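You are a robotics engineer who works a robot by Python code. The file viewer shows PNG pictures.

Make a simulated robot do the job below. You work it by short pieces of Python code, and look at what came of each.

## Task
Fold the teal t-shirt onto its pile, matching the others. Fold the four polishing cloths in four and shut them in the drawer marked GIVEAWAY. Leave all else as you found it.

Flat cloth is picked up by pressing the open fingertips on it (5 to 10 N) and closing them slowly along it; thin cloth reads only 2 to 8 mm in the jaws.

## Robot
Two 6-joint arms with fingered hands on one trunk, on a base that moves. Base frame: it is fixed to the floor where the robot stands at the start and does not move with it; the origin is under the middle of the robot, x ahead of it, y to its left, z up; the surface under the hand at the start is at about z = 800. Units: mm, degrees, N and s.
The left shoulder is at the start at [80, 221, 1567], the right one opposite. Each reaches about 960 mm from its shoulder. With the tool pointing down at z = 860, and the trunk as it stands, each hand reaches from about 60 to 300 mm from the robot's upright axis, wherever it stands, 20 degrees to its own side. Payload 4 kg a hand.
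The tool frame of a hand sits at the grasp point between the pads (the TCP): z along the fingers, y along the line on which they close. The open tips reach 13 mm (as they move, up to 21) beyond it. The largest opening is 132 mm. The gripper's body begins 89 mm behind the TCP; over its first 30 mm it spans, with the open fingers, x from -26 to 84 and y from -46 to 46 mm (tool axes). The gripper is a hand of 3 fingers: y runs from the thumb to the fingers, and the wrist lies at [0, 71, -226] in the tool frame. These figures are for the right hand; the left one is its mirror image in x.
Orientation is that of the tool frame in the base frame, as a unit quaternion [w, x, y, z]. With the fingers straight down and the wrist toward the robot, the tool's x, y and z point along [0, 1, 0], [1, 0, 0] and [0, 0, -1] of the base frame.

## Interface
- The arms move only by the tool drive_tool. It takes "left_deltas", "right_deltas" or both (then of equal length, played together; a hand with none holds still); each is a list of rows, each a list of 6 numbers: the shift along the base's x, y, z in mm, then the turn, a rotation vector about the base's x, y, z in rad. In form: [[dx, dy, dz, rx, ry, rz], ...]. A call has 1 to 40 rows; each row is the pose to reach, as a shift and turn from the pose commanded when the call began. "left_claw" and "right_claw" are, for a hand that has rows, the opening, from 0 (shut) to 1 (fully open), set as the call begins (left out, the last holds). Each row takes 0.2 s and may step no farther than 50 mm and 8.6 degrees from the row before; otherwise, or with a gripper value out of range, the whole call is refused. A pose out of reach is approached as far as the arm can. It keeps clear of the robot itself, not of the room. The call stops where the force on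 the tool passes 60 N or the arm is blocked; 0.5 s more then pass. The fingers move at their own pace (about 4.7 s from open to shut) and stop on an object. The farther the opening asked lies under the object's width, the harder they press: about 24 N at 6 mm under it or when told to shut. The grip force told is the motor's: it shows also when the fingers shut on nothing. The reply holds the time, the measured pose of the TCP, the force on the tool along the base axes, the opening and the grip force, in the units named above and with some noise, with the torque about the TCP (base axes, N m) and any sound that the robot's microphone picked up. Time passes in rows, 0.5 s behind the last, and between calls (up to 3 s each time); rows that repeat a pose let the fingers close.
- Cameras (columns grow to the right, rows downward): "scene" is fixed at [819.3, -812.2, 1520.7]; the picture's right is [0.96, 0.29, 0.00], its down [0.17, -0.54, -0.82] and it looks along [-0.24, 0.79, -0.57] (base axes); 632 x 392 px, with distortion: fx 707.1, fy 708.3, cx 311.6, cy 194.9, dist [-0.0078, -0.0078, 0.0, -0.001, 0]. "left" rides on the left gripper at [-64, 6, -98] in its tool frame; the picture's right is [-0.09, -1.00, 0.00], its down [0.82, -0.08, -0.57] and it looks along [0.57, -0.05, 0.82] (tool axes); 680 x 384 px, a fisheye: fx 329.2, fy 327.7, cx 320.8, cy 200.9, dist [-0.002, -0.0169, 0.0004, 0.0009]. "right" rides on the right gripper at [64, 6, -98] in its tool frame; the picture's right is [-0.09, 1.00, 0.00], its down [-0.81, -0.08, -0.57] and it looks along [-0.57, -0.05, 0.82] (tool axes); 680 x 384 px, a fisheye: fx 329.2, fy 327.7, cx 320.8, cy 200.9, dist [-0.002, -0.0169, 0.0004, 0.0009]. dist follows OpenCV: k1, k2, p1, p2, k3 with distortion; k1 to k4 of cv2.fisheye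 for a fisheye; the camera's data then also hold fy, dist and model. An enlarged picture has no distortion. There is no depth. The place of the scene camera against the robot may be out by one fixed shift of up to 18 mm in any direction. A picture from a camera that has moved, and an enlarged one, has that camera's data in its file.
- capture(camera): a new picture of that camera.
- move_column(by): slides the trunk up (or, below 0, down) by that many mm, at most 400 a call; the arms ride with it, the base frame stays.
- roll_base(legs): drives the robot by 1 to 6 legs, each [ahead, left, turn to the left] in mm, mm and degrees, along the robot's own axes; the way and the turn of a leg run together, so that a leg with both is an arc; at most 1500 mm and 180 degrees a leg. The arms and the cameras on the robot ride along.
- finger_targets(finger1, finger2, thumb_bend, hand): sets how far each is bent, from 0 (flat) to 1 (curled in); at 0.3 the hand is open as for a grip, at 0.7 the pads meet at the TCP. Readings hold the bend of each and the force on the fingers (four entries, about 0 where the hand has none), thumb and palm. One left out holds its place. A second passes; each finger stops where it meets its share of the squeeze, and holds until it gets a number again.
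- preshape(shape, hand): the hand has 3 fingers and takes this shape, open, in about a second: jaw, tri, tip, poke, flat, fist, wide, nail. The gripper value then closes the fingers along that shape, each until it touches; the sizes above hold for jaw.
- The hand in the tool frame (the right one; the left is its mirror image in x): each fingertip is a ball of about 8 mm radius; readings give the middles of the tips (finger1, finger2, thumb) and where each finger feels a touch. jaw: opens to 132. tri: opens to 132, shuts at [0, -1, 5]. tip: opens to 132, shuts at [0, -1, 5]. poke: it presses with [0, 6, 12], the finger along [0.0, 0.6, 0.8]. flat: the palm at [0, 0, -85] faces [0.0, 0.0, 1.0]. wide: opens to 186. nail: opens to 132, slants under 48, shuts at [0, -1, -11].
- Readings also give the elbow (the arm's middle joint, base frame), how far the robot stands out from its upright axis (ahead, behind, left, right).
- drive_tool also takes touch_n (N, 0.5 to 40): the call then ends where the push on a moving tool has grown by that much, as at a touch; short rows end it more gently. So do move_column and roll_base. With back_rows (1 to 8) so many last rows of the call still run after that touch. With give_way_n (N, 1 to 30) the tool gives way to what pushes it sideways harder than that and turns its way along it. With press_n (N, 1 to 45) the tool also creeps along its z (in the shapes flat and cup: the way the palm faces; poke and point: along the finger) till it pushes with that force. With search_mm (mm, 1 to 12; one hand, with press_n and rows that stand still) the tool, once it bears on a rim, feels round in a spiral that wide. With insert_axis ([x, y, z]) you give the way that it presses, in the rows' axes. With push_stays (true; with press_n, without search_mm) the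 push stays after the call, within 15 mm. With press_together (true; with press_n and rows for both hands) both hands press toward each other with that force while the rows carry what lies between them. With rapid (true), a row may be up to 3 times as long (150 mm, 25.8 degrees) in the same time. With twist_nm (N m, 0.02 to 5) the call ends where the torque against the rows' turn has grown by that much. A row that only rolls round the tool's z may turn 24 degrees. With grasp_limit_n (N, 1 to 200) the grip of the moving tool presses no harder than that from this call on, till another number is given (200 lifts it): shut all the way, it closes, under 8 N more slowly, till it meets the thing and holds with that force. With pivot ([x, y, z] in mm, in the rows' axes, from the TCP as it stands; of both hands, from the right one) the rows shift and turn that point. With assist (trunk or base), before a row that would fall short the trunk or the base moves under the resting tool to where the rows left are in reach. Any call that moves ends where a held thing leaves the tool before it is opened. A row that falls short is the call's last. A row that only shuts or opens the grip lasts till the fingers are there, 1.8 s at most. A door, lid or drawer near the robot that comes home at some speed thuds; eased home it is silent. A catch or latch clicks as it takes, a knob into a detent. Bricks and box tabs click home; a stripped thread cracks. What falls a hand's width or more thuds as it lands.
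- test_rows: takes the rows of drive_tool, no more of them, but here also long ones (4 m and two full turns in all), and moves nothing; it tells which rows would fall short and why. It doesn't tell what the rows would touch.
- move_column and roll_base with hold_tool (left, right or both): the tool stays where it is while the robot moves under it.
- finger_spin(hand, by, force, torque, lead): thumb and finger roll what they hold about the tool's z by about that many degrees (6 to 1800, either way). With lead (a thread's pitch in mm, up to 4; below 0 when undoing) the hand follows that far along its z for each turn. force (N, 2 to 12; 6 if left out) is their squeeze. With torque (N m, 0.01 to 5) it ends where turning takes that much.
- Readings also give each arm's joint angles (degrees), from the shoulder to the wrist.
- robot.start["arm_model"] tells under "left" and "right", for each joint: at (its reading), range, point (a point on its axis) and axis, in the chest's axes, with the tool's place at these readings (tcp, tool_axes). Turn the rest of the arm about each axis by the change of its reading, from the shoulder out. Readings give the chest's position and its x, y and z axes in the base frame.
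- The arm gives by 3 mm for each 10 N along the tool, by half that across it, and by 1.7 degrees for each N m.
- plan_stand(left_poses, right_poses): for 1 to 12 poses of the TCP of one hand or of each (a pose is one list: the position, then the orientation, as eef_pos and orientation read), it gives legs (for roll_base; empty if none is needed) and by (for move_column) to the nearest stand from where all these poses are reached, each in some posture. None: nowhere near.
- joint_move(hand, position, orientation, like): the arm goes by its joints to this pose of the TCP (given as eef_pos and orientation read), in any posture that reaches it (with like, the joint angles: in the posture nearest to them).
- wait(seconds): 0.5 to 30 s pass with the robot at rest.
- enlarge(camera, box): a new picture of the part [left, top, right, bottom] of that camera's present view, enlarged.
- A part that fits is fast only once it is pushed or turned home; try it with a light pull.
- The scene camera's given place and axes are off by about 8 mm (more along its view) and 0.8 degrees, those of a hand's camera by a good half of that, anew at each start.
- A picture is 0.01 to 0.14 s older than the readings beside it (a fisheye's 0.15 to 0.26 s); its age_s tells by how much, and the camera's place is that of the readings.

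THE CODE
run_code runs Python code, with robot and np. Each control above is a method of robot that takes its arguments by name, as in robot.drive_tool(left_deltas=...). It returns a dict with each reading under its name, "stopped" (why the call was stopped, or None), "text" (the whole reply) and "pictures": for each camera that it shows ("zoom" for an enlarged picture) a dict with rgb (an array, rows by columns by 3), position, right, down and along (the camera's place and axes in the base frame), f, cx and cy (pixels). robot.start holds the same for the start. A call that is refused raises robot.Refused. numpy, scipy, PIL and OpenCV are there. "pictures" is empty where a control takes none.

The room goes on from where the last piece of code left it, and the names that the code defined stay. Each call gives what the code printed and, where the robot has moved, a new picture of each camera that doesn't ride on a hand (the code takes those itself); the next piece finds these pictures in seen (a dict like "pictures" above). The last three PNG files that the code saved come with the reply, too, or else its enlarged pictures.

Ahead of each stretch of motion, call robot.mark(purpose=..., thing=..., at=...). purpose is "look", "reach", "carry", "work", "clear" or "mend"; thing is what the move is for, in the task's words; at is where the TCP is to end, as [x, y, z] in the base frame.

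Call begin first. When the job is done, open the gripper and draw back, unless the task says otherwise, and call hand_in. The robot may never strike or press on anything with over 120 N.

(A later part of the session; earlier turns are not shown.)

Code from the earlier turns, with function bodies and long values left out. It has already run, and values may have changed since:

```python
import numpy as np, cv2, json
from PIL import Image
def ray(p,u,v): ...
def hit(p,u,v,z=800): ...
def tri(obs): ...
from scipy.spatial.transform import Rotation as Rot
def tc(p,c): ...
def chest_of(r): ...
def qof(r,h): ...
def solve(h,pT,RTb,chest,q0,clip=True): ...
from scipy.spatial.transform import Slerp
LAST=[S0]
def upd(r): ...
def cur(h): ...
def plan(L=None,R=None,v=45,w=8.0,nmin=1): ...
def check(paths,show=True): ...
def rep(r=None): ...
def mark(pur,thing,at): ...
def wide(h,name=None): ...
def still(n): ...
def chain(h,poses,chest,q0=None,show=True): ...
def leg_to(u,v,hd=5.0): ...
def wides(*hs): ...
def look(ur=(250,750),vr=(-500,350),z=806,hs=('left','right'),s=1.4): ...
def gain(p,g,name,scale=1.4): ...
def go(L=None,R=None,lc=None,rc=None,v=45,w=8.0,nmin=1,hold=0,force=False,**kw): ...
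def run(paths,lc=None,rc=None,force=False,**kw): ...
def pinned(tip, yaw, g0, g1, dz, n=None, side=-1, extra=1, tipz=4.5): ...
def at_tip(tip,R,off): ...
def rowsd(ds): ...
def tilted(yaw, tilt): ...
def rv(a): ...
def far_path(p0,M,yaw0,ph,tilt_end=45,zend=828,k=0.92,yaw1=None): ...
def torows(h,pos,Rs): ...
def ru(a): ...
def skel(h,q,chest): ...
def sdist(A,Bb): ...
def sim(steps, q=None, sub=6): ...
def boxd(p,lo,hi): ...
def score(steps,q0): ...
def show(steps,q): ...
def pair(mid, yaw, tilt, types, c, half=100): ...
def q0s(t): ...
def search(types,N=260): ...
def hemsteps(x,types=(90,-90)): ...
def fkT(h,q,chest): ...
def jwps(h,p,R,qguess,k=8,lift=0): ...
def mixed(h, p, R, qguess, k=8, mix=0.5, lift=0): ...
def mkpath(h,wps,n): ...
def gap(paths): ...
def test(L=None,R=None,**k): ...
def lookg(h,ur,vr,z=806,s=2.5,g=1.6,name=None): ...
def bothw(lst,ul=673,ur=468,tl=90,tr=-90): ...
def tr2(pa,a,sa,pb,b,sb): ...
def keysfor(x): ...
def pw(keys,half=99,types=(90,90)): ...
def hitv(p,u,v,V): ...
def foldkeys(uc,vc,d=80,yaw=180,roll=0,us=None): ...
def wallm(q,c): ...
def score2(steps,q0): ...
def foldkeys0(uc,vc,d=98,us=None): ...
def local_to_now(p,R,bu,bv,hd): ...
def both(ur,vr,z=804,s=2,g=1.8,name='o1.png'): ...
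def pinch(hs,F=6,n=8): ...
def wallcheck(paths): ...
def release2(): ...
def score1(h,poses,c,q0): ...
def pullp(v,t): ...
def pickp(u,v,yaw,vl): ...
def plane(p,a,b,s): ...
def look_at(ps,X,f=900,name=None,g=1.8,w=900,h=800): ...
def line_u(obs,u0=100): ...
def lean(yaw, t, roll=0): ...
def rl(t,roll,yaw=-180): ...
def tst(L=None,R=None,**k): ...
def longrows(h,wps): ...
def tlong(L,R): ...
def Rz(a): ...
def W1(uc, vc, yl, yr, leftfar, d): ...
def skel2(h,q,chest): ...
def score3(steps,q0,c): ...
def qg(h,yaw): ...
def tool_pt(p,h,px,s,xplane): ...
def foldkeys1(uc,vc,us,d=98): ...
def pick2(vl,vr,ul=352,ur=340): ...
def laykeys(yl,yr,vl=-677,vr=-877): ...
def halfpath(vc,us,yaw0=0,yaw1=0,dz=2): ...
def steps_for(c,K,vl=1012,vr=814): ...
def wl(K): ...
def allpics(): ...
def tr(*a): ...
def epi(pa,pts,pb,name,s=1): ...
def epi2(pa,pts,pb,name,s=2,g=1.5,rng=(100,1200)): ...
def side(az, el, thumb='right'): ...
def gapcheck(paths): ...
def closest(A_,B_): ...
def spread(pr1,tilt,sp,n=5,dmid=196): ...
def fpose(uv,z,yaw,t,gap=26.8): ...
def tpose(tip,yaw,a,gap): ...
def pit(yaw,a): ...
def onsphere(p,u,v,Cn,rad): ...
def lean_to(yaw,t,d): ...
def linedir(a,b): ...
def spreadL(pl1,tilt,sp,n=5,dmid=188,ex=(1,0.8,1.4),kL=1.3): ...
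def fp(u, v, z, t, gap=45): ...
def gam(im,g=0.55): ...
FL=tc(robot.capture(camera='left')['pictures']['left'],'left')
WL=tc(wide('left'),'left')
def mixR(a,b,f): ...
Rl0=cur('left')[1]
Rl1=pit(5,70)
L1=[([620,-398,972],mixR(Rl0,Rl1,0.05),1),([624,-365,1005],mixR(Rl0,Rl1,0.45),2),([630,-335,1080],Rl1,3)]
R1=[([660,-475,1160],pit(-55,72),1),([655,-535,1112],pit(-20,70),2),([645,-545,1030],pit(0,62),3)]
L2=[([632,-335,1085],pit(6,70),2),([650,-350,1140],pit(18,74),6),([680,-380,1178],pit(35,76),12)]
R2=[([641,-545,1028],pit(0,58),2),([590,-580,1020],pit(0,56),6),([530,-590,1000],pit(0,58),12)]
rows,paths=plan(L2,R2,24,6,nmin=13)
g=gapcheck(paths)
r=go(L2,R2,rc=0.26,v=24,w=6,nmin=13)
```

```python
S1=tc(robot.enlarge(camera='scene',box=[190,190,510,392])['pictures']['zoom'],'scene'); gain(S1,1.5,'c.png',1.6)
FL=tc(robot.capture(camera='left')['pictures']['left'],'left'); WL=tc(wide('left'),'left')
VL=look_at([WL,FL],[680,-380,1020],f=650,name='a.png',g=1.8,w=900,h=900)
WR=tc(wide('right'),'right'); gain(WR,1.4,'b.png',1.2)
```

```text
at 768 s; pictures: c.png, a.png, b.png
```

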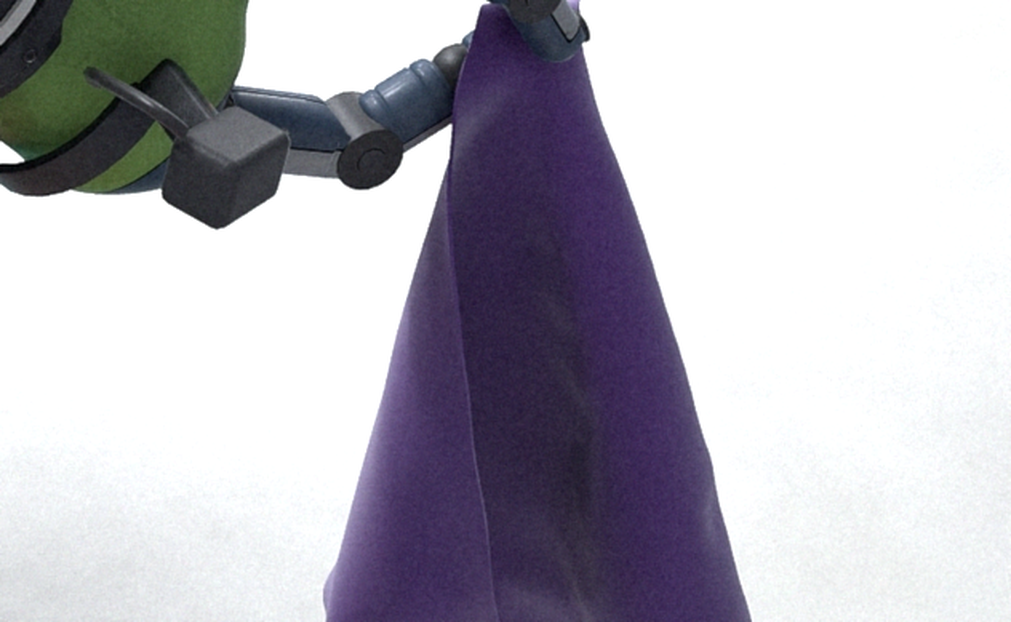

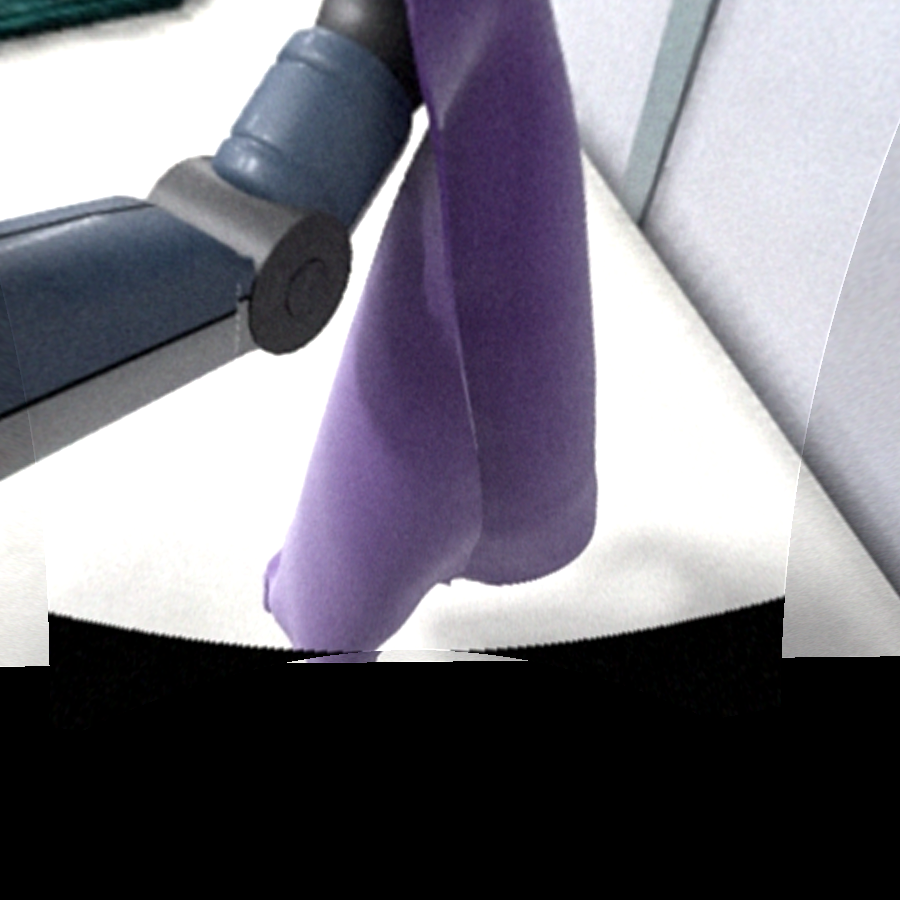

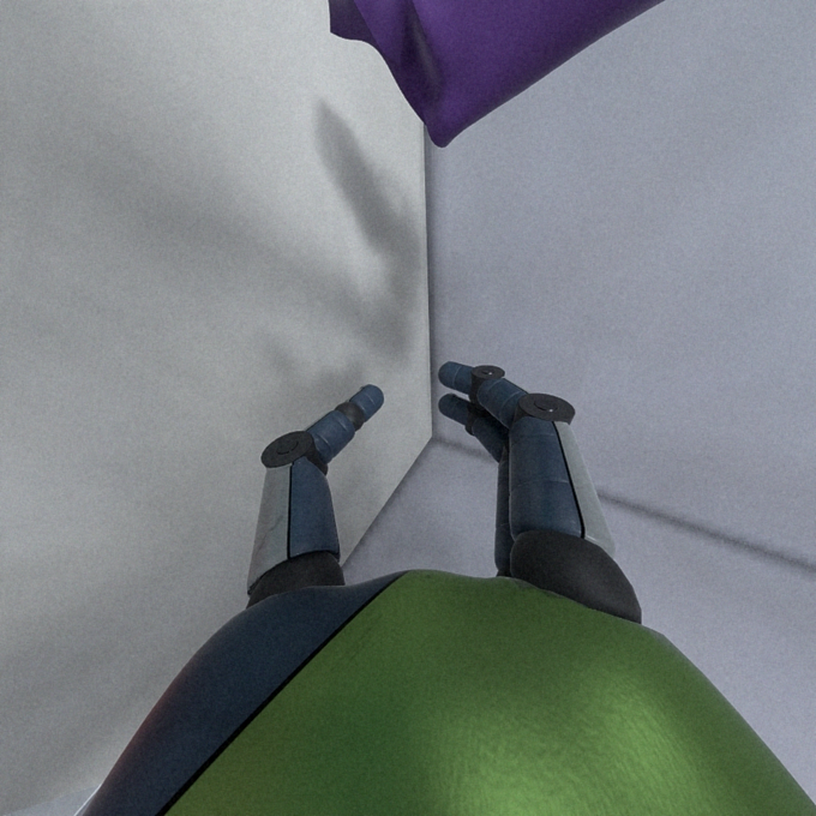

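```python
Rr=side(5,16,'left'); P=[545,-425,1000]
R=[([530,-510,995],mixR(cur('right')[1],Rr,0.5)),(P,Rr)]
rows,paths=plan(None,R,30,7); g=gapcheck(paths); print(g); check(paths); assert g>15
mark('reach','purple polishing cloth',[630,-410,970])
r=go(R=R,v=30,w=7)
FR=tc(robot.capture(camera='right')['pictures']['right'],'right'); WR=tc(wide('right'),'right')
FL=tc(robot.capture(camera='left')['pictures']['left'],'left'); WL=tc(wide('left'),'left')
VR=look_at([WR,FR],[665,-395,990],f=560,name='b.png',g=2.0,w=900,h=900)
VL=look_at([WL,FL],[660,-395,975],f=1100,name='a.png',g=1.8,w=900,h=900)
```

```text
62.22874018864377
right n 15 max err 0 min margin 27 q min [-32. -22. 101.  -2. -83.  13.] max [-12. -19. 120.  74. -16.  36.] end [-32. -19. 101.  74. -16.  24.]
t 771.7 stopped None base [85.0, -413.2, 4.2] chest [87.8, -413.3, 1515.6]
  left [ 680.3 -377.9 1177.7] y ['0.19', '0.14', '0.97'] z ['0.80', '0.56', '-0.24'] F [-0.3, -0.3, 2.7] gap 0.0 grip 19.9 q [ -37.   19.   99.  -35. -103.   60.]
  right [ 545.2 -424.4 1000.6] y ['0.09', '-1.00', '-0.00'] z ['0.96', '0.08', '-0.28'] F [-0.5, -2.1, 0.2] gap 34.0 grip 0.0 q [-33. -19. 101.  72. -15.  26.]
at 772 s; pictures: scene, b.png, a.png
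```

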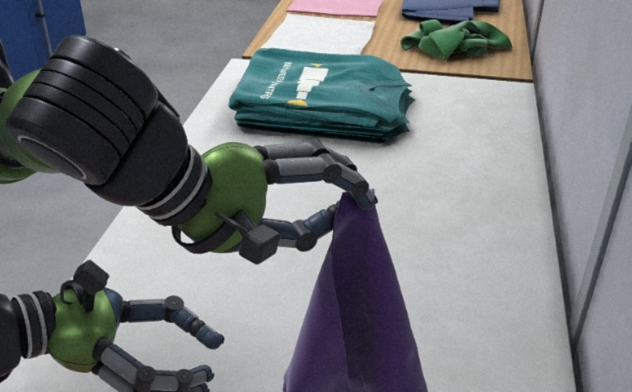

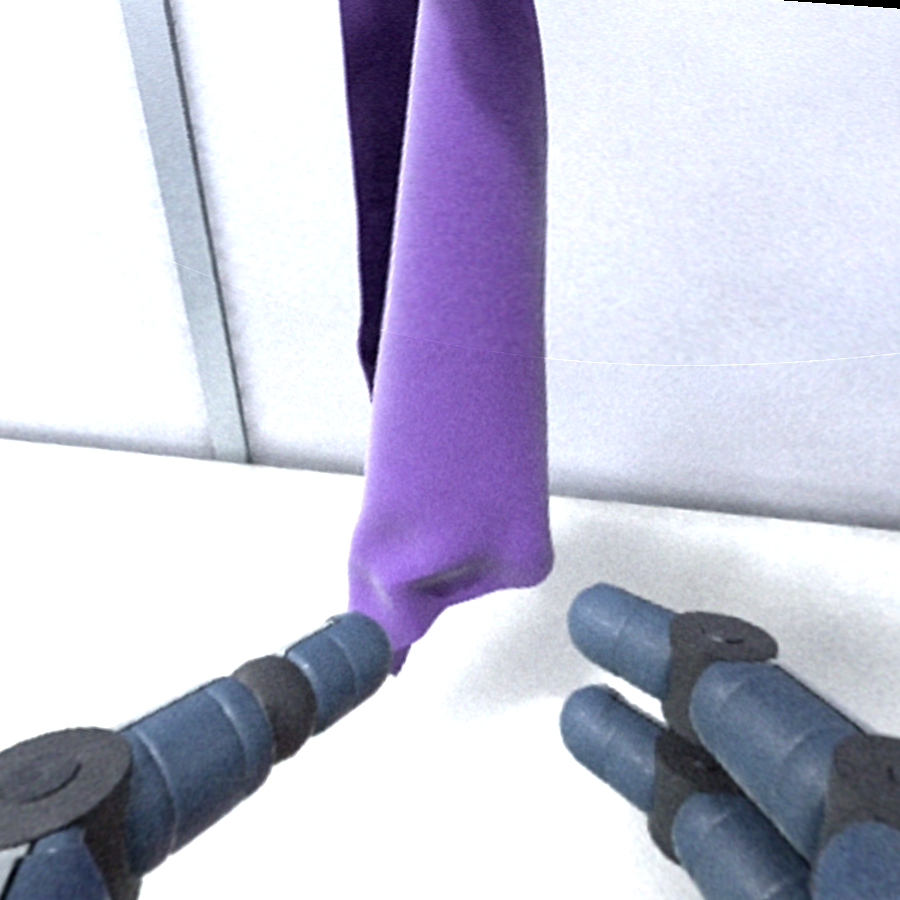

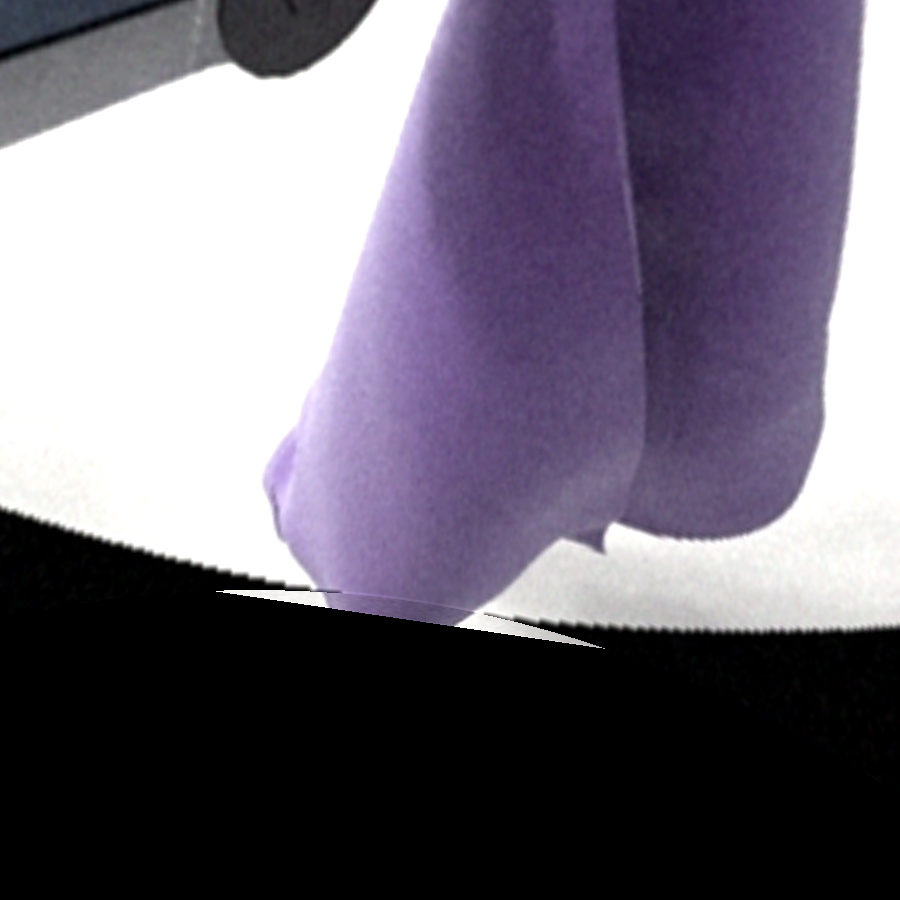

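```python
VRz=look_at([WR,FR],[665,-415,965],f=1600,name='b.png',g=1.6,w=900,h=800)
pts=[(552,560),(540,584),(500,590),(448,606),(548,480),(545,360)]
epi2(VR,pts,VL,'a.png',s=1,g=0.9,rng=(100,400))
```

```text
at 772 s; pictures: b.png, a.png
```

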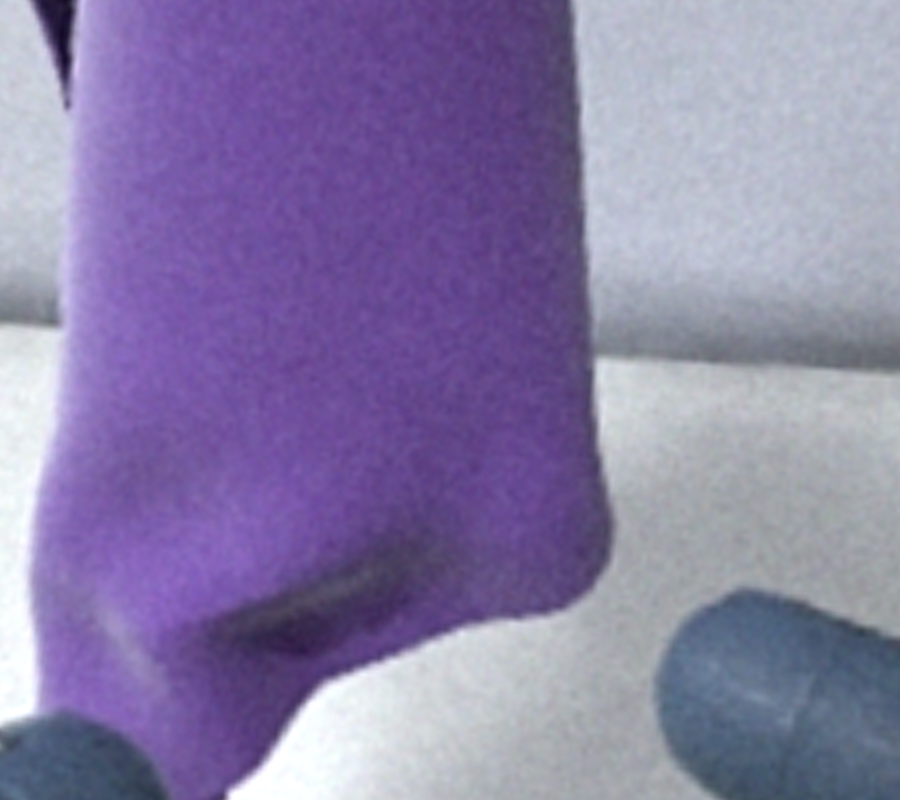

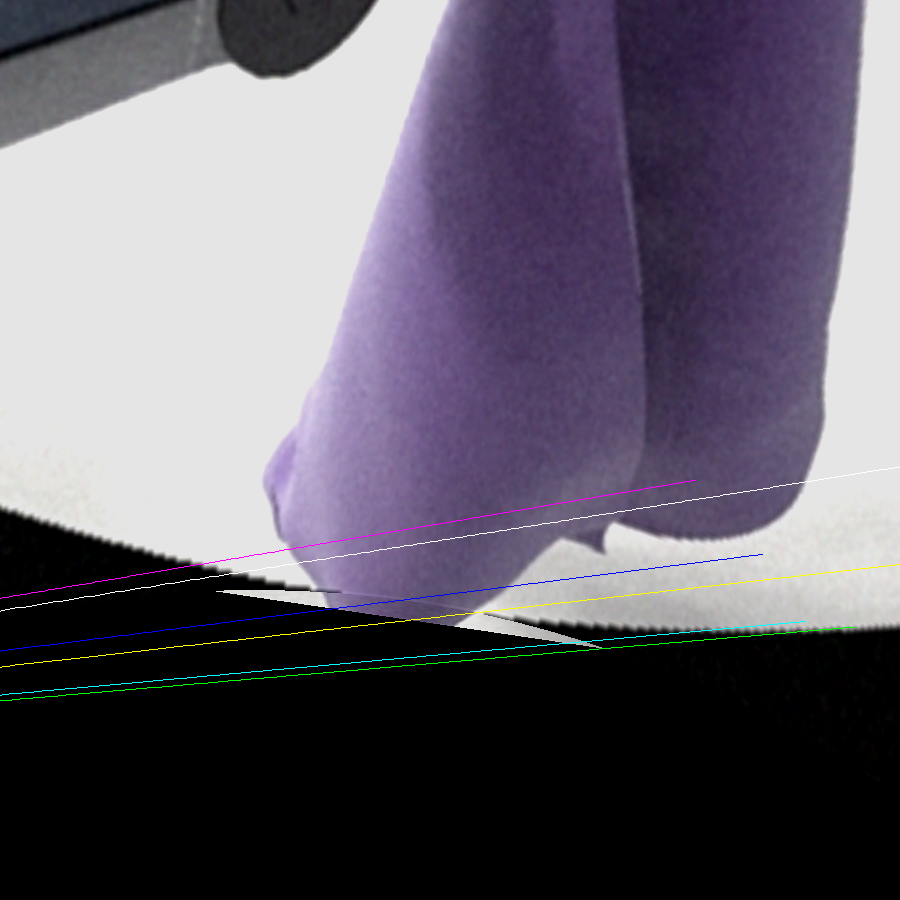

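```python
S1=tc(robot.enlarge(camera='scene',box=[250,255,470,392])['pictures']['zoom'],'scene')
Image.fromarray(gam(S1['rgb'],0.6)).resize((1264,788),Image.LANCZOS).save('c.png')
S0=tc(robot.enlarge(camera='scene',box=[190,190,510,392])['pictures']['zoom'],'scene')
VL2=look_at([WL,FL],[680,-380,1020],f=650,g=1.8,w=900,h=900)
cv=np.array([(440,150),(455,300),(470,410),(481,490),(479,535),(470,555)],float); dense=np.vstack([np.linspace(a,b,30) for a,b in zip(cv[:-1],cv[1:])])
for p in [(455,250),(468,380),(482,500),(497,618)]:
    res=[tri([(S0,p[0]/1.6,p[1]/1.6),(VL2,*q)]) for q in dense]; e=np.array([np.max(r_[1]) for r_ in res]); i=e.argmin(); print(p,res[i][0].round(),dense[i].round(),e[i].round(1))
print(VL['position'],S0['position'])
for z in (1000,980,960,940): print(z,hit(VL,630,510,z=z).round(),hit(VL,560,540,z=z).round(),hit(VL,470,620,z=z).round(), hit(VR,552,560,z=z).round())
```

```text
(455, 250) [ 670. -411. 1122.] [461. 342.] 0.0
(468, 380) [ 675. -412. 1074.] [477. 460.] 0.0
(482, 500) [ 679. -407. 1021.] [480. 519.] 0.1
(497, 618) [ 684. -395.  954.] [472. 550.] 0.0
[ 642.5 -476.4 1214.9] [ 741.8 -870.9 1519.3]
1000 [ 691. -424. 1000.] [ 676. -427. 1000.] [ 655. -439. 1000.] [ 587. -438. 1000.]
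980 [ 696. -419.  980.] [ 679. -422.  980.] [ 656. -435.  980.] [ 614. -439.  980.]
960 [ 700. -414.  960.] [ 682. -418.  960.] [ 657. -432.  960.] [ 641. -439.  960.]
940 [ 705. -409.  940.] [ 685. -413.  940.] [ 658. -428.  940.] [ 668. -440.  940.]
at 776 s; pictures: c.png
```

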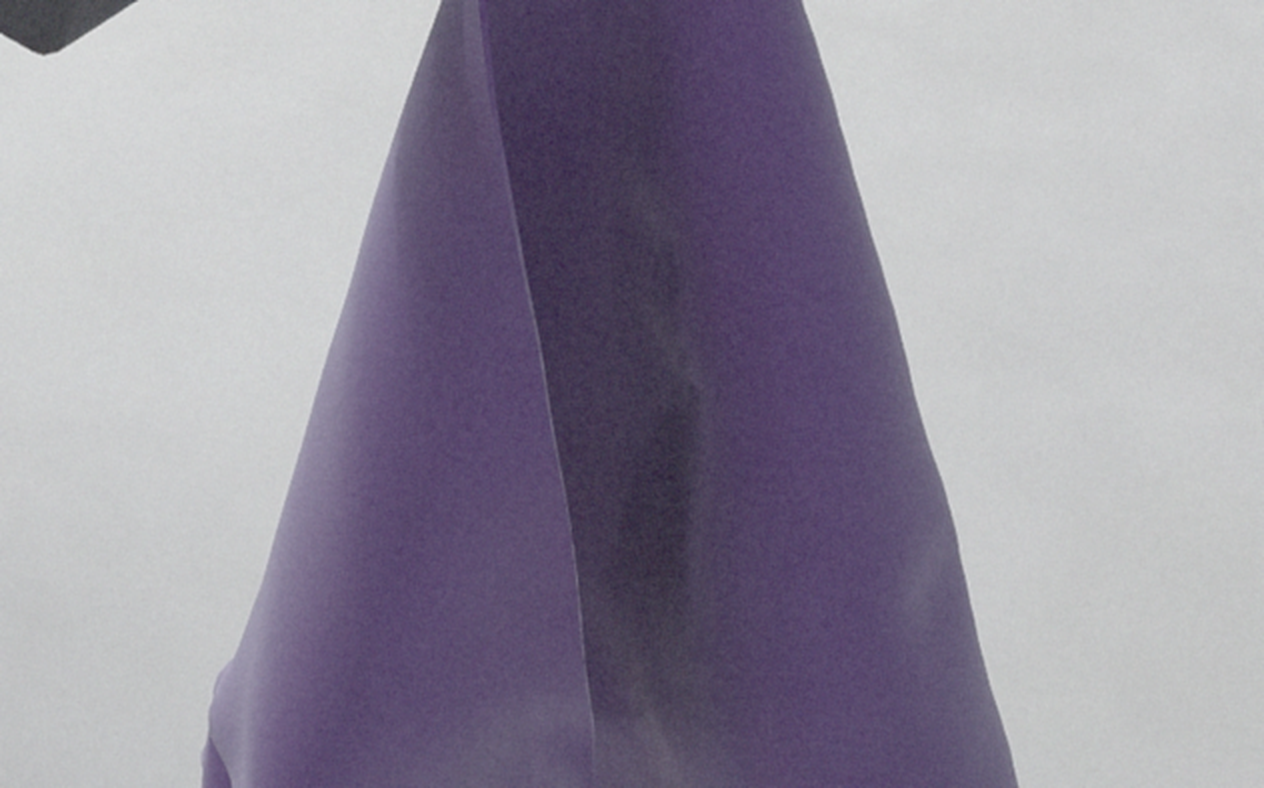

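```python
Ws=[tc(wide('right'),'right') for _ in range(3)]; Wa=dict(Ws[0]); Wa['rgb']=np.mean([w['rgb'] for w in Ws],0).astype(np.uint8)
Fs=[tc(robot.capture(camera='right')['pictures']['right'],'right') for _ in range(4)]; Fa=dict(Fs[0]); Fa['rgb']=np.mean([w['rgb'] for w in Fs],0).astype(np.uint8)
V=look_at([Wa,Fa],[690,-365,1030],f=1000,g=1.0,w=800,h=1000); Image.fromarray(gam(V['rgb'],0.55)).save('b.png')
Ws=[tc(wide('left'),'left') for _ in range(3)]; Wb=dict(Ws[0]); Wb['rgb']=np.mean([w['rgb'] for w in Ws],0).astype(np.uint8)
Fs=[tc(robot.capture(camera='left')['pictures']['left'],'left') for _ in range(4)]; Fb=dict(Fs[0]); Fb['rgb']=np.mean([w['rgb'] for w in Fs],0).astype(np.uint8)
V2=look_at([Wb,Fb],[690,-400,975],f=1800,g=1.0,w=1000,h=800); Image.fromarray(gam(V2['rgb'],0.6)).save('a.png')
```

```text
at 781 s; pictures: b.png, a.png
```

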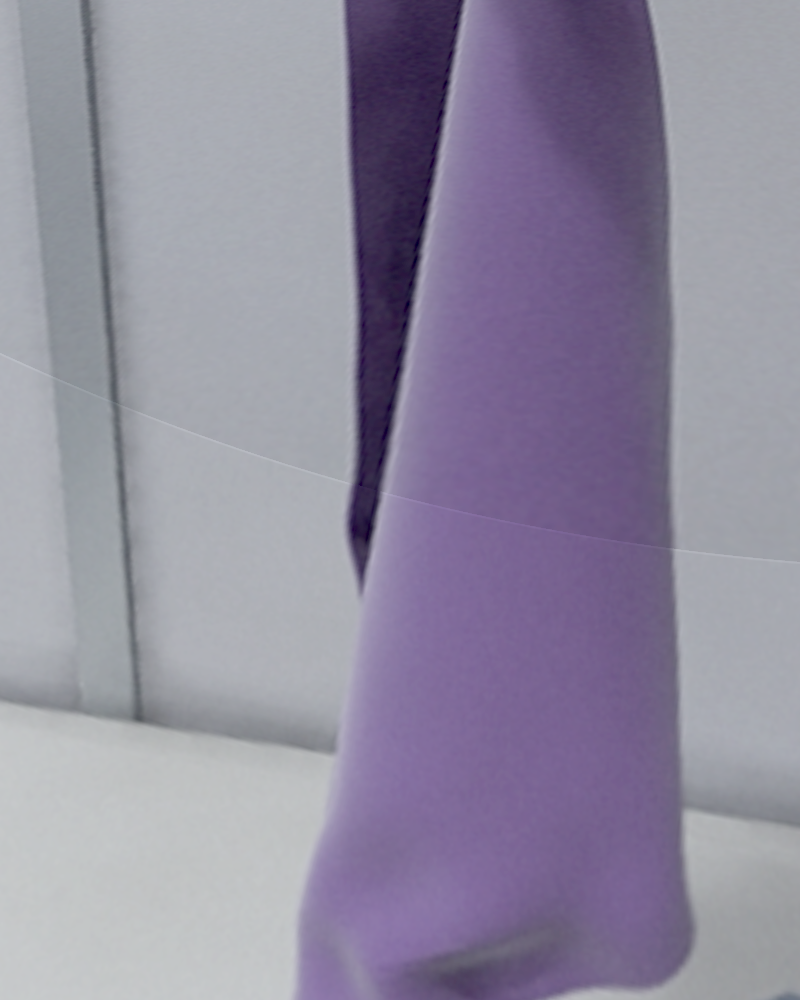

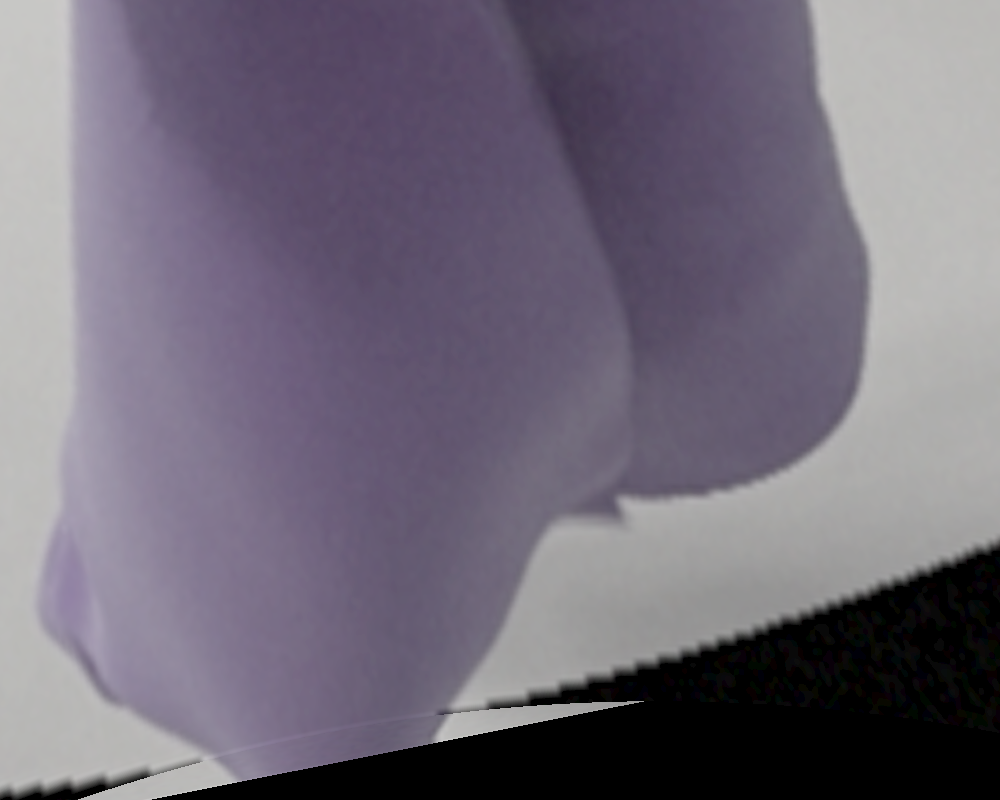

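```python
pl=cur('left')[0]
def onray(p,x,y,dists=(205,220,235)):
    d=ray(p,x,y); d=d/np.linalg.norm(d); t=np.linspace(80,450,1500); P=p['position']+np.outer(t,d); D=np.linalg.norm(P-pl,axis=1)
    for L_ in dists:
        i=np.where(np.diff(np.sign(D-L_)))[0]; print('  ',L_,[P[k].round() for k in i])
print('C4'); onray(V,350,535); print('C4b'); onray(V,363,598)
print('C2'); onray(V2,625,470)
print('far bend low'); onray(V2,855,370); onray(V2,868,270)
print('tip'); tr((V2,626,524),(VR,397,676))
print('bump'); tr((V2,330,800),(VR,552,560))
```

```text
C4
   205 [array([ 762., -325.,  997.])]
   220 [array([ 781., -318.,  992.])]
   235 [array([ 799., -311.,  986.])]
C4b
   205 [array([ 738., -338.,  985.])]
   220 [array([ 758., -331.,  978.])]
   235 [array([ 777., -324.,  970.])]
C2
   205 [array([ 699., -419.,  978.])]
   220 [array([ 702., -415.,  962.])]
   235 [array([ 706., -411.,  947.])]
far bend low
   205 [array([ 732., -425.,  985.])]
   220 [array([ 738., -422.,  970.])]
   235 [array([ 743., -418.,  955.])]
   205 [array([ 742., -414.,  986.])]
   220 [array([ 748., -410.,  971.])]
   235 [array([ 754., -406.,  957.])]
tip
[ 738.4 -361.2  770.1] [19.3 19.3]
bump
[ 641.  -436.4  960.5] [2.8 2.8]
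at 781 s; pictures: none, as the robot has not moved
```

```python
L=[([690,-365,1178],pit(-25,76)),([690,-350,1178],pit(-85,72))]
rows,paths=plan(L,None,20,5); g=gapcheck(paths); print(g); check(paths); print(tst(L,None,v=20,w=5))
c=chest_of(LAST[0]); qe,_=solve('left',np.array([690,-350,1178.]),pit(-85,72),c,np.array([-10,20,90,40,-90,-90.]))
C4n=np.array([690,-350,0])+Rz(-120)@(np.array([770,-322,990.])-[680,-378,0]); print(C4n.round())
for az in (40,55,70,85):
    for el in (15,28):
        Rr=side(az,el,'left'); q,e=solve('right',C4n+[0,0,10]+10*Rr[:,2],Rr,c,np.array([-5,0,90,-70,-50,170.])); print(az,el,q.round(),round(e),round(sdist(skel('left',qe,c),skel('right',q,c))))
```

```text
60.081919692102616
left n 26 max err 0 min margin 5 q min [ -36.    6.   85.  -34. -110.  -76.] max [  5.  29. 117.  34. -87.  58.] end [   5.   29.   85.   34. -110.  -76.]
every row is in reach
[ 693. -456.  990.]
40 15 [ -1.  14.  64.  80. -79.  -0.] 0 144
40 28 [ -2.  15.  71.  69. -82.  18.] 0 126
55 15 [  2.  25.  48.  76. -95.  -9.] 0 146
55 28 [  0.  24.  58.  68. -96.   7.] 0 132
70 15 [   2.   46.   10.   66. -103.  -29.] 12 143
70 28 [   1.   37.   35.   61. -106.   -8.] 0 136
85 15 [   2.   46.   16.   56. -116.  -31.] 56 134
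85 28 [  -0.   44.   25.   52. -114.  -18.] 27 132
at 784 s; pictures: scene
```

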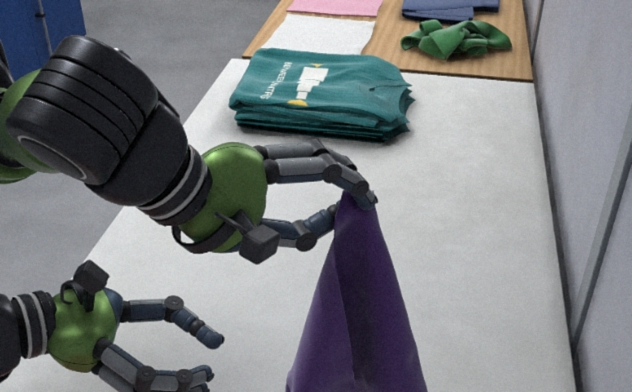

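```python
L=[([675,-362,1178],pit(-30,76),0.5),([665,-350,1178],pit(-95,70),1)]
R=[([535,-490,1010],side(28,19,'left'),0.5),([560,-535,1025],side(48,22,'left'),1)]
rows,paths=plan(L,R,20,5); g=gapcheck(paths); print(g); check(paths); assert g>15
mark('reach','purple polishing cloth',[650,-450,1000])
r=go(L,R,v=20,w=5); print(r['left_fingertips'])
```

```text
63.6628068431948
left n 28 max err 0 min margin -0 q min [ -36.    4.   84.  -34. -115.  -84.] max [  5.  31. 120.  34. -87.  58.] end [   5.   31.   84.   33. -115.  -84.]
right n 28 max err 0 min margin 10 q min [ -31.  -21.   94.   73. -105.   11.] max [ 14.  -3. 104.  78. -17.  25.] end [  14.   -3.   94.   73. -105.   11.]
t 790.1 stopped None base [85.0, -413.2, 4.2] chest [89.2, -412.4, 1515.6]
  left [ 666.6 -349.6 1176.6] y ['-0.03', '-0.34', '0.94'] z ['-0.08', '-0.94', '-0.34'] F [3.6, -1.3, -3.1] gap 0.0 grip 20.0 q [   5.   30.   85.   33. -116.  -84.]
  right [ 560.3 -534.6 1025.4] y ['0.74', '-0.67', '-0.00'] z ['0.63', '0.69', '-0.37'] F [-0.8, -2.7, 0.1] gap 33.9 grip 0.1 q [  15.   -4.   95.   73. -105.   11.]
[[-11.9, 1.0, 5.2], [12.3, 4.3, 6.2], [-0.2, -5.7, 3.7]]
at 790 s; pictures: scene
```

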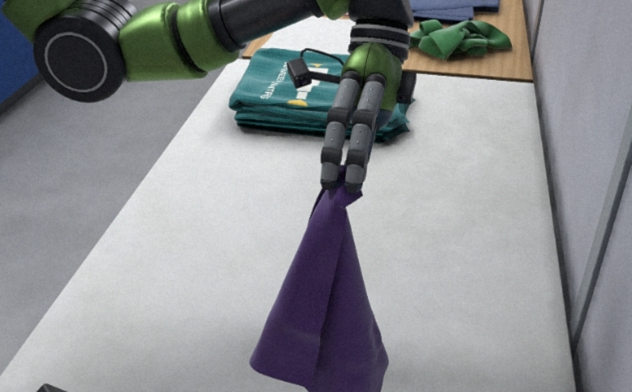

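```python
FR=tc(robot.capture(camera='right')['pictures']['right'],'right'); WR=tc(wide('right'),'right')
FL=tc(robot.capture(camera='left')['pictures']['left'],'left'); WL=tc(wide('left'),'left')
VR=look_at([WR,FR],[655,-400,1010],f=750,g=1.0,w=900,h=900); Image.fromarray(gam(VR['rgb'],0.55)).save('b.png')
VL=look_at([WL,FL],[655,-390,990],f=750,g=1.0,w=900,h=900); Image.fromarray(gam(VL['rgb'],0.55)).save('a.png')
S1=tc(robot.enlarge(camera='scene',box=[160,180,500,392])['pictures']['zoom'],'scene'); Image.fromarray(gam(S1['rgb'],0.6)).resize((int(632*1.6),int(S1['rgb'].shape[0]*1.6)),Image.LANCZOS).save('c.png')
```

```text
at 793 s; pictures: b.png, a.png, c.png
```

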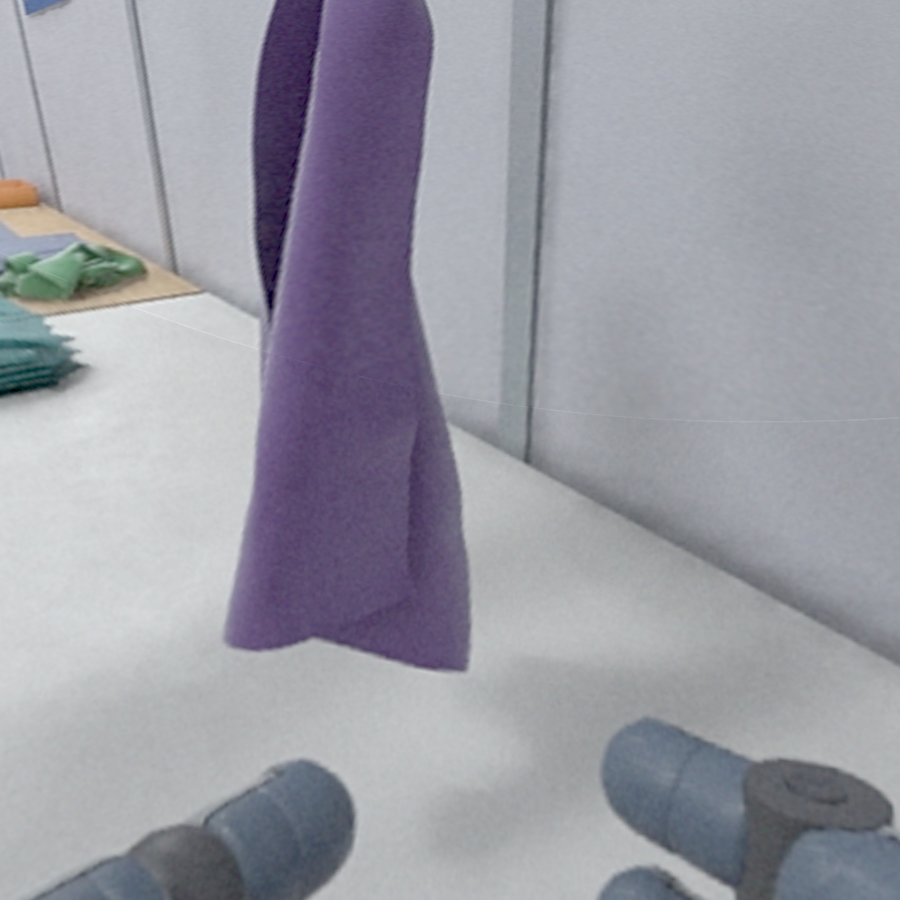

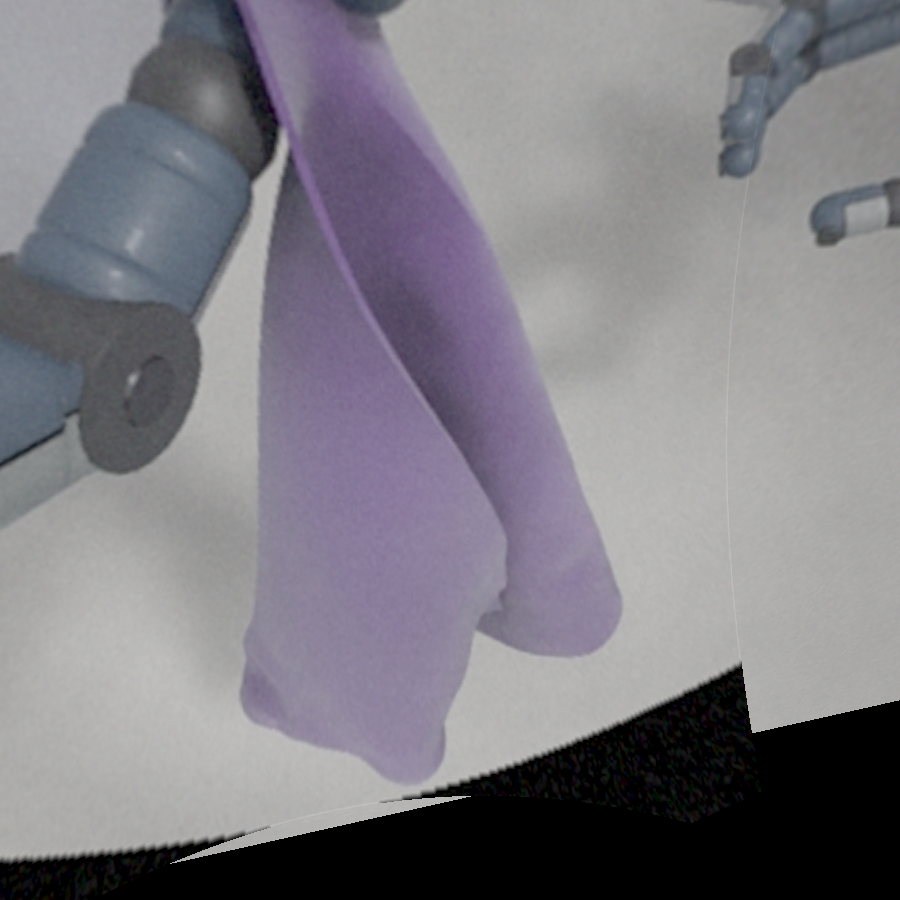

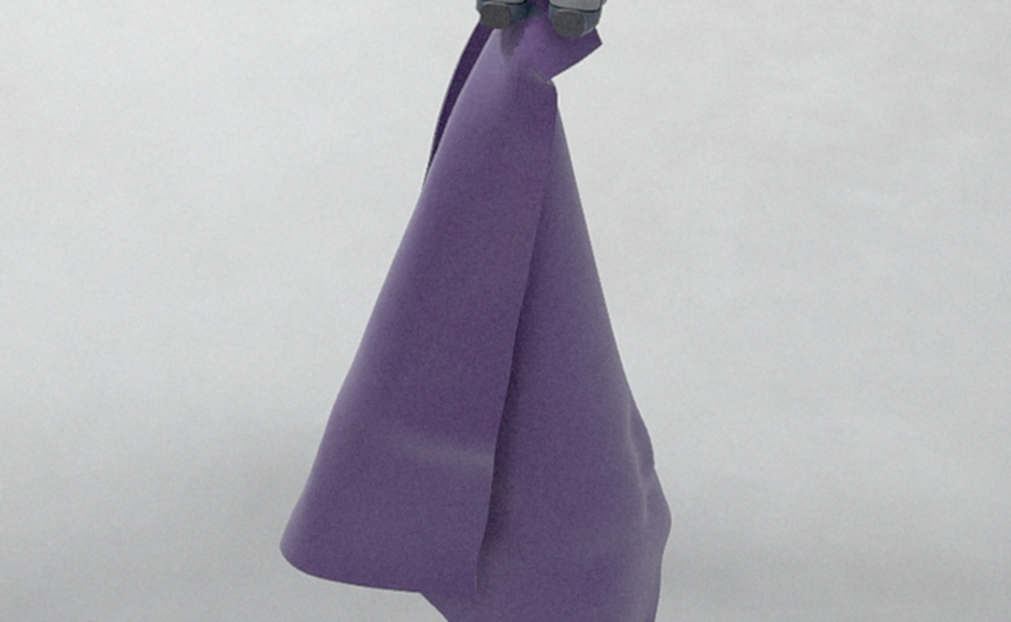

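```python
pl=cur('left')[0]
print('C4'); tr((S1,478/1.6,597/1.6),(VR,408,596))
print('bend'); tr((S1,283/1.6,552/1.6),(VR,226,640))
print('low right'); onray(VR,467,670,(260,290,310,330))
epi2(VR,[(467,670),(400,657),(315,637),(470,590)],VL,'a.png',s=1,g=1.6,rng=(100,500))
V=look_at([WR,FR],[690,-370,900],f=1100,g=1.0,w=900,h=800); Image.fromarray(gam(V['rgb'],0.6)).save('b.png')
```

```text
C4
[ 652.8 -373.7  933.6] [0.1 0.1]
bend
[ 579.1 -370.4  941.8] [3. 3.]
low right
   260 [array([ 651., -416.,  926.])]
   290 [array([ 677., -383.,  889.])]
   310 [array([ 691., -365.,  868.])]
   330 [array([ 704., -348.,  849.])]
at 793 s; pictures: a.png, b.png
```

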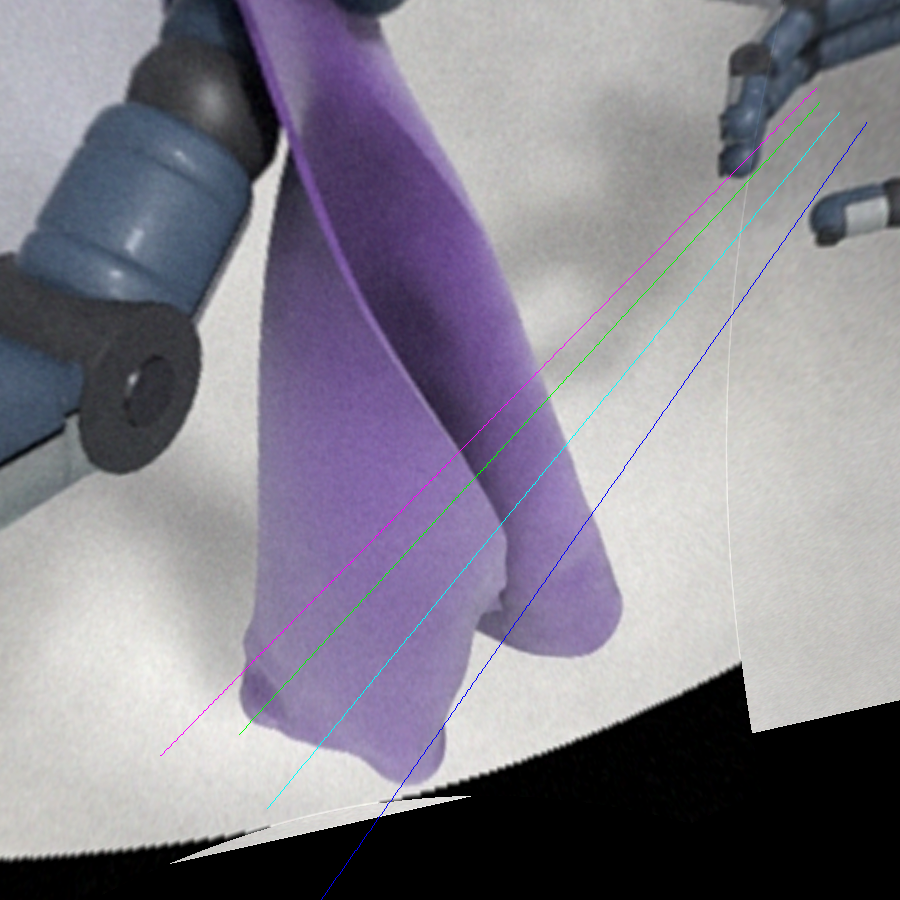

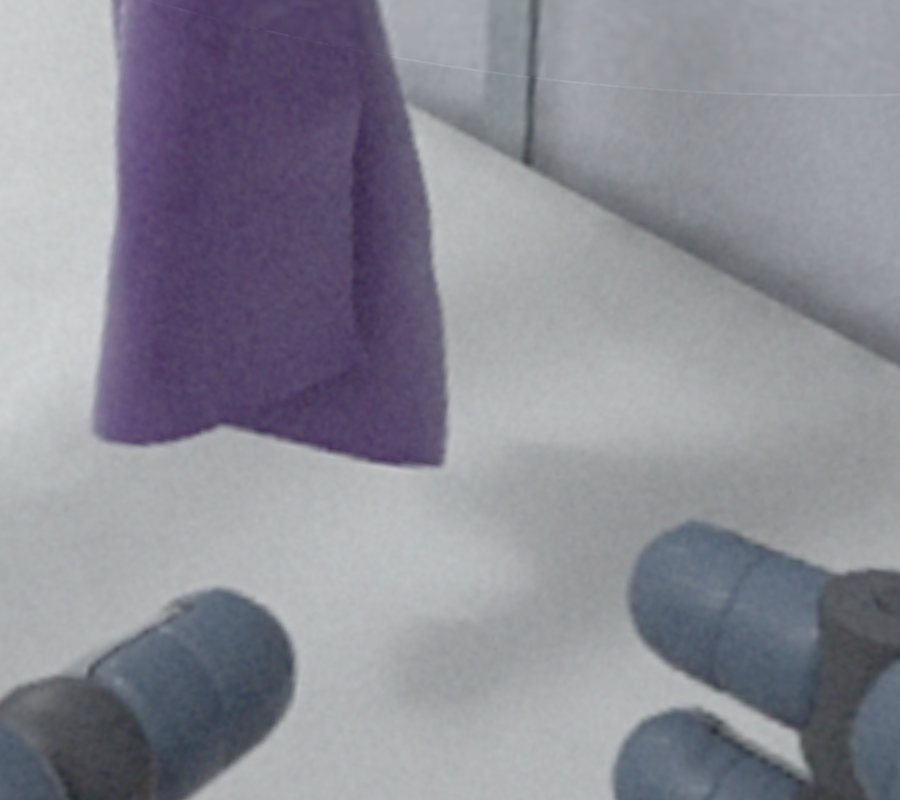

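```python
c=chest_of(LAST[0]); qL=qof(LAST[0],'left'); qR=qof(LAST[0],'right')
for dv,du in ((0,0),(-50,0),(-50,-20),(-80,-10)):
  for yw,tl in ((-95,76),(-90,80)):
    ql,e1=solve('left',np.array([666+du,-350+dv,1178.]),pit(yw,tl),c,qL)
    out=[]
    for az in (45,58):
        Rr=side(az,18,'left'); q,e=solve('right',np.array([697+du,-350+dv,872.]),Rr,c,qR); out.append((az,q.round(),round(e)))
    print(dv,du,yw,tl,'L',ql.round(),round(e1),out)
```

```text
0 0 -95 76 L [   6.   30.   81.   39. -113.  -85.] 0 [(45, array([-12.,  37.,   6.,  91., -69., -33.]), 25), (58, array([ -9.,  40.,   5.,  78., -79., -32.]), 52)]
0 0 -90 80 L [   7.   27.   84.   43. -110.  -81.] 0 [(45, array([-12.,  37.,   6.,  91., -69., -33.]), 25), (58, array([ -9.,  40.,   5.,  78., -79., -32.]), 52)]
-50 0 -95 76 L [   1.   30.   82.   39. -110.  -81.] 0 [(45, array([ -6.,  37.,   5.,  87., -73., -34.]), 22), (58, array([ -4.,  40.,   5.,  74., -83., -33.]), 50)]
-50 0 -90 80 L [   2.   27.   85.   42. -107.  -77.] 0 [(45, array([ -6.,  37.,   5.,  87., -73., -34.]), 22), (58, array([ -4.,  40.,   5.,  74., -83., -33.]), 50)]
-50 -20 -95 76 L [   1.   27.   87.   39. -112.  -79.] 0 [(45, array([ -6.,  36.,   5.,  87., -74., -36.]), 11), (58, array([ -4.,  39.,   5.,  75., -84., -34.]), 38)]
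-50 -20 -90 80 L [   2.   24.   89.   43. -108.  -75.] 0 [(45, array([ -6.,  36.,   5.,  87., -74., -36.]), 11), (58, array([ -4.,  39.,   5.,  75., -84., -34.]), 38)]
-80 -10 -95 76 L [  -2.   28.   84.   38. -109.  -78.] 0 [(45, array([ -2.,  36.,   5.,  84., -76., -35.]), 15), (58, array([ -0.,  39.,   5.,  72., -86., -34.]), 44)]
-80 -10 -90 80 L [  -1.   25.   87.   42. -105.  -74.] 0 [(45, array([ -2.,  36.,   5.,  84., -76., -35.]), 15), (58, array([ -0.,  39.,   5.,  72., -86., -34.]), 44)]
at 793 s; pictures: none, as the robot has not moved
```

```python
Rr=side(48,17,'left'); G=np.array([646,-430,872.])
L=[([615,-430,1180],pit(-92,79),0.8),([615,-430,1180],pit(-92,79),1)]
R=[([560,-535,930],Rr,0.6),(G-80*Rr[:,2],Rr,1)]
rows,paths=plan(L,R,18,5); g=gapcheck(paths); print(g); check(paths); assert g>15
chain('right',[(G,Rr)],c)
mark('mend','purple polishing cloth',G)
r=go(L,R,rc=0.33,v=18,w=5); print(r['left_fingertips'])
```

```text
189.34542000946254
left n 14 max err 0 min margin 0 q min [  -2.   20.   85.   34. -115.  -84.] max [   4.   30.   95.   42. -109.  -73.] end [  -2.   20.   95.   42. -109.  -73.]
right n 14 max err 0 min margin 10 q min [   7.   -3.   54.   72. -105.  -17.] max [ 15.   9.  93.  75. -90.  10.] end [  7.   9.  54.  75. -90. -17.]
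   right [ 646. -430.  872.] [ -1.  29.  17.  81. -80. -32.] e 0 m 15 elbow [ 337. -639. 1205.] wrist [ 554. -638.  938.]
t 796.2 stopped None base [85.0, -413.2, 4.1] chest [89.1, -412.5, 1515.6]
  left [ 612.8 -429.5 1181.4] y ['-0.01', '-0.19', '0.98'] z ['-0.04', '-0.98', '-0.19'] F [4.1, -0.8, -3.2] gap 0.0 grip 19.9 q [  -2.   20.   97.   42. -110.  -72.]
  right [ 594.1 -487.   895.1] y ['0.75', '-0.67', '0.00'] z ['0.64', '0.71', '-0.30'] F [-0.3, -2.6, 1.0] gap 41.9 grip 0.1 q [  7.   8.  55.  75. -91. -16.]
[[-11.9, 1.0, 5.2], [12.3, 4.3, 6.2], [-0.2, -5.7, 3.7]]
at 796 s; pictures: scene
```

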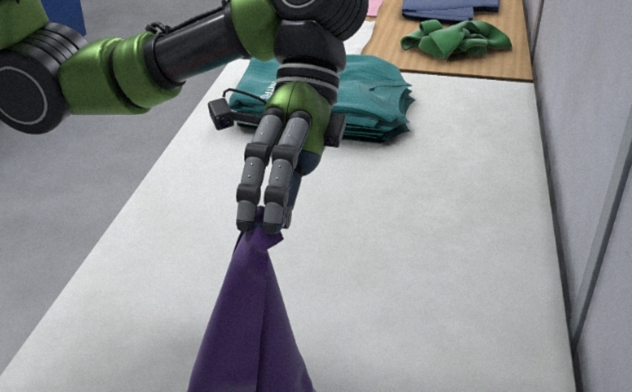

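```python
FR2=tc(robot.capture(camera='right')['pictures']['right'],'right'); WR2=tc(wide('right'),'right')
FL=tc(robot.capture(camera='left')['pictures']['left'],'left'); WL=tc(wide('left'),'left')
VR2=look_at([WR2,FR2],[640,-435,895],f=600,g=1.0,w=900,h=900); Image.fromarray(gam(VR2['rgb'],0.55)).save('b.png')
VL=look_at([WL,FL],[620,-440,930],f=900,g=1.0,w=900,h=900); Image.fromarray(gam(VL['rgb'],0.55)).save('a.png')
```

```text
at 798 s; pictures: b.png, a.png
```

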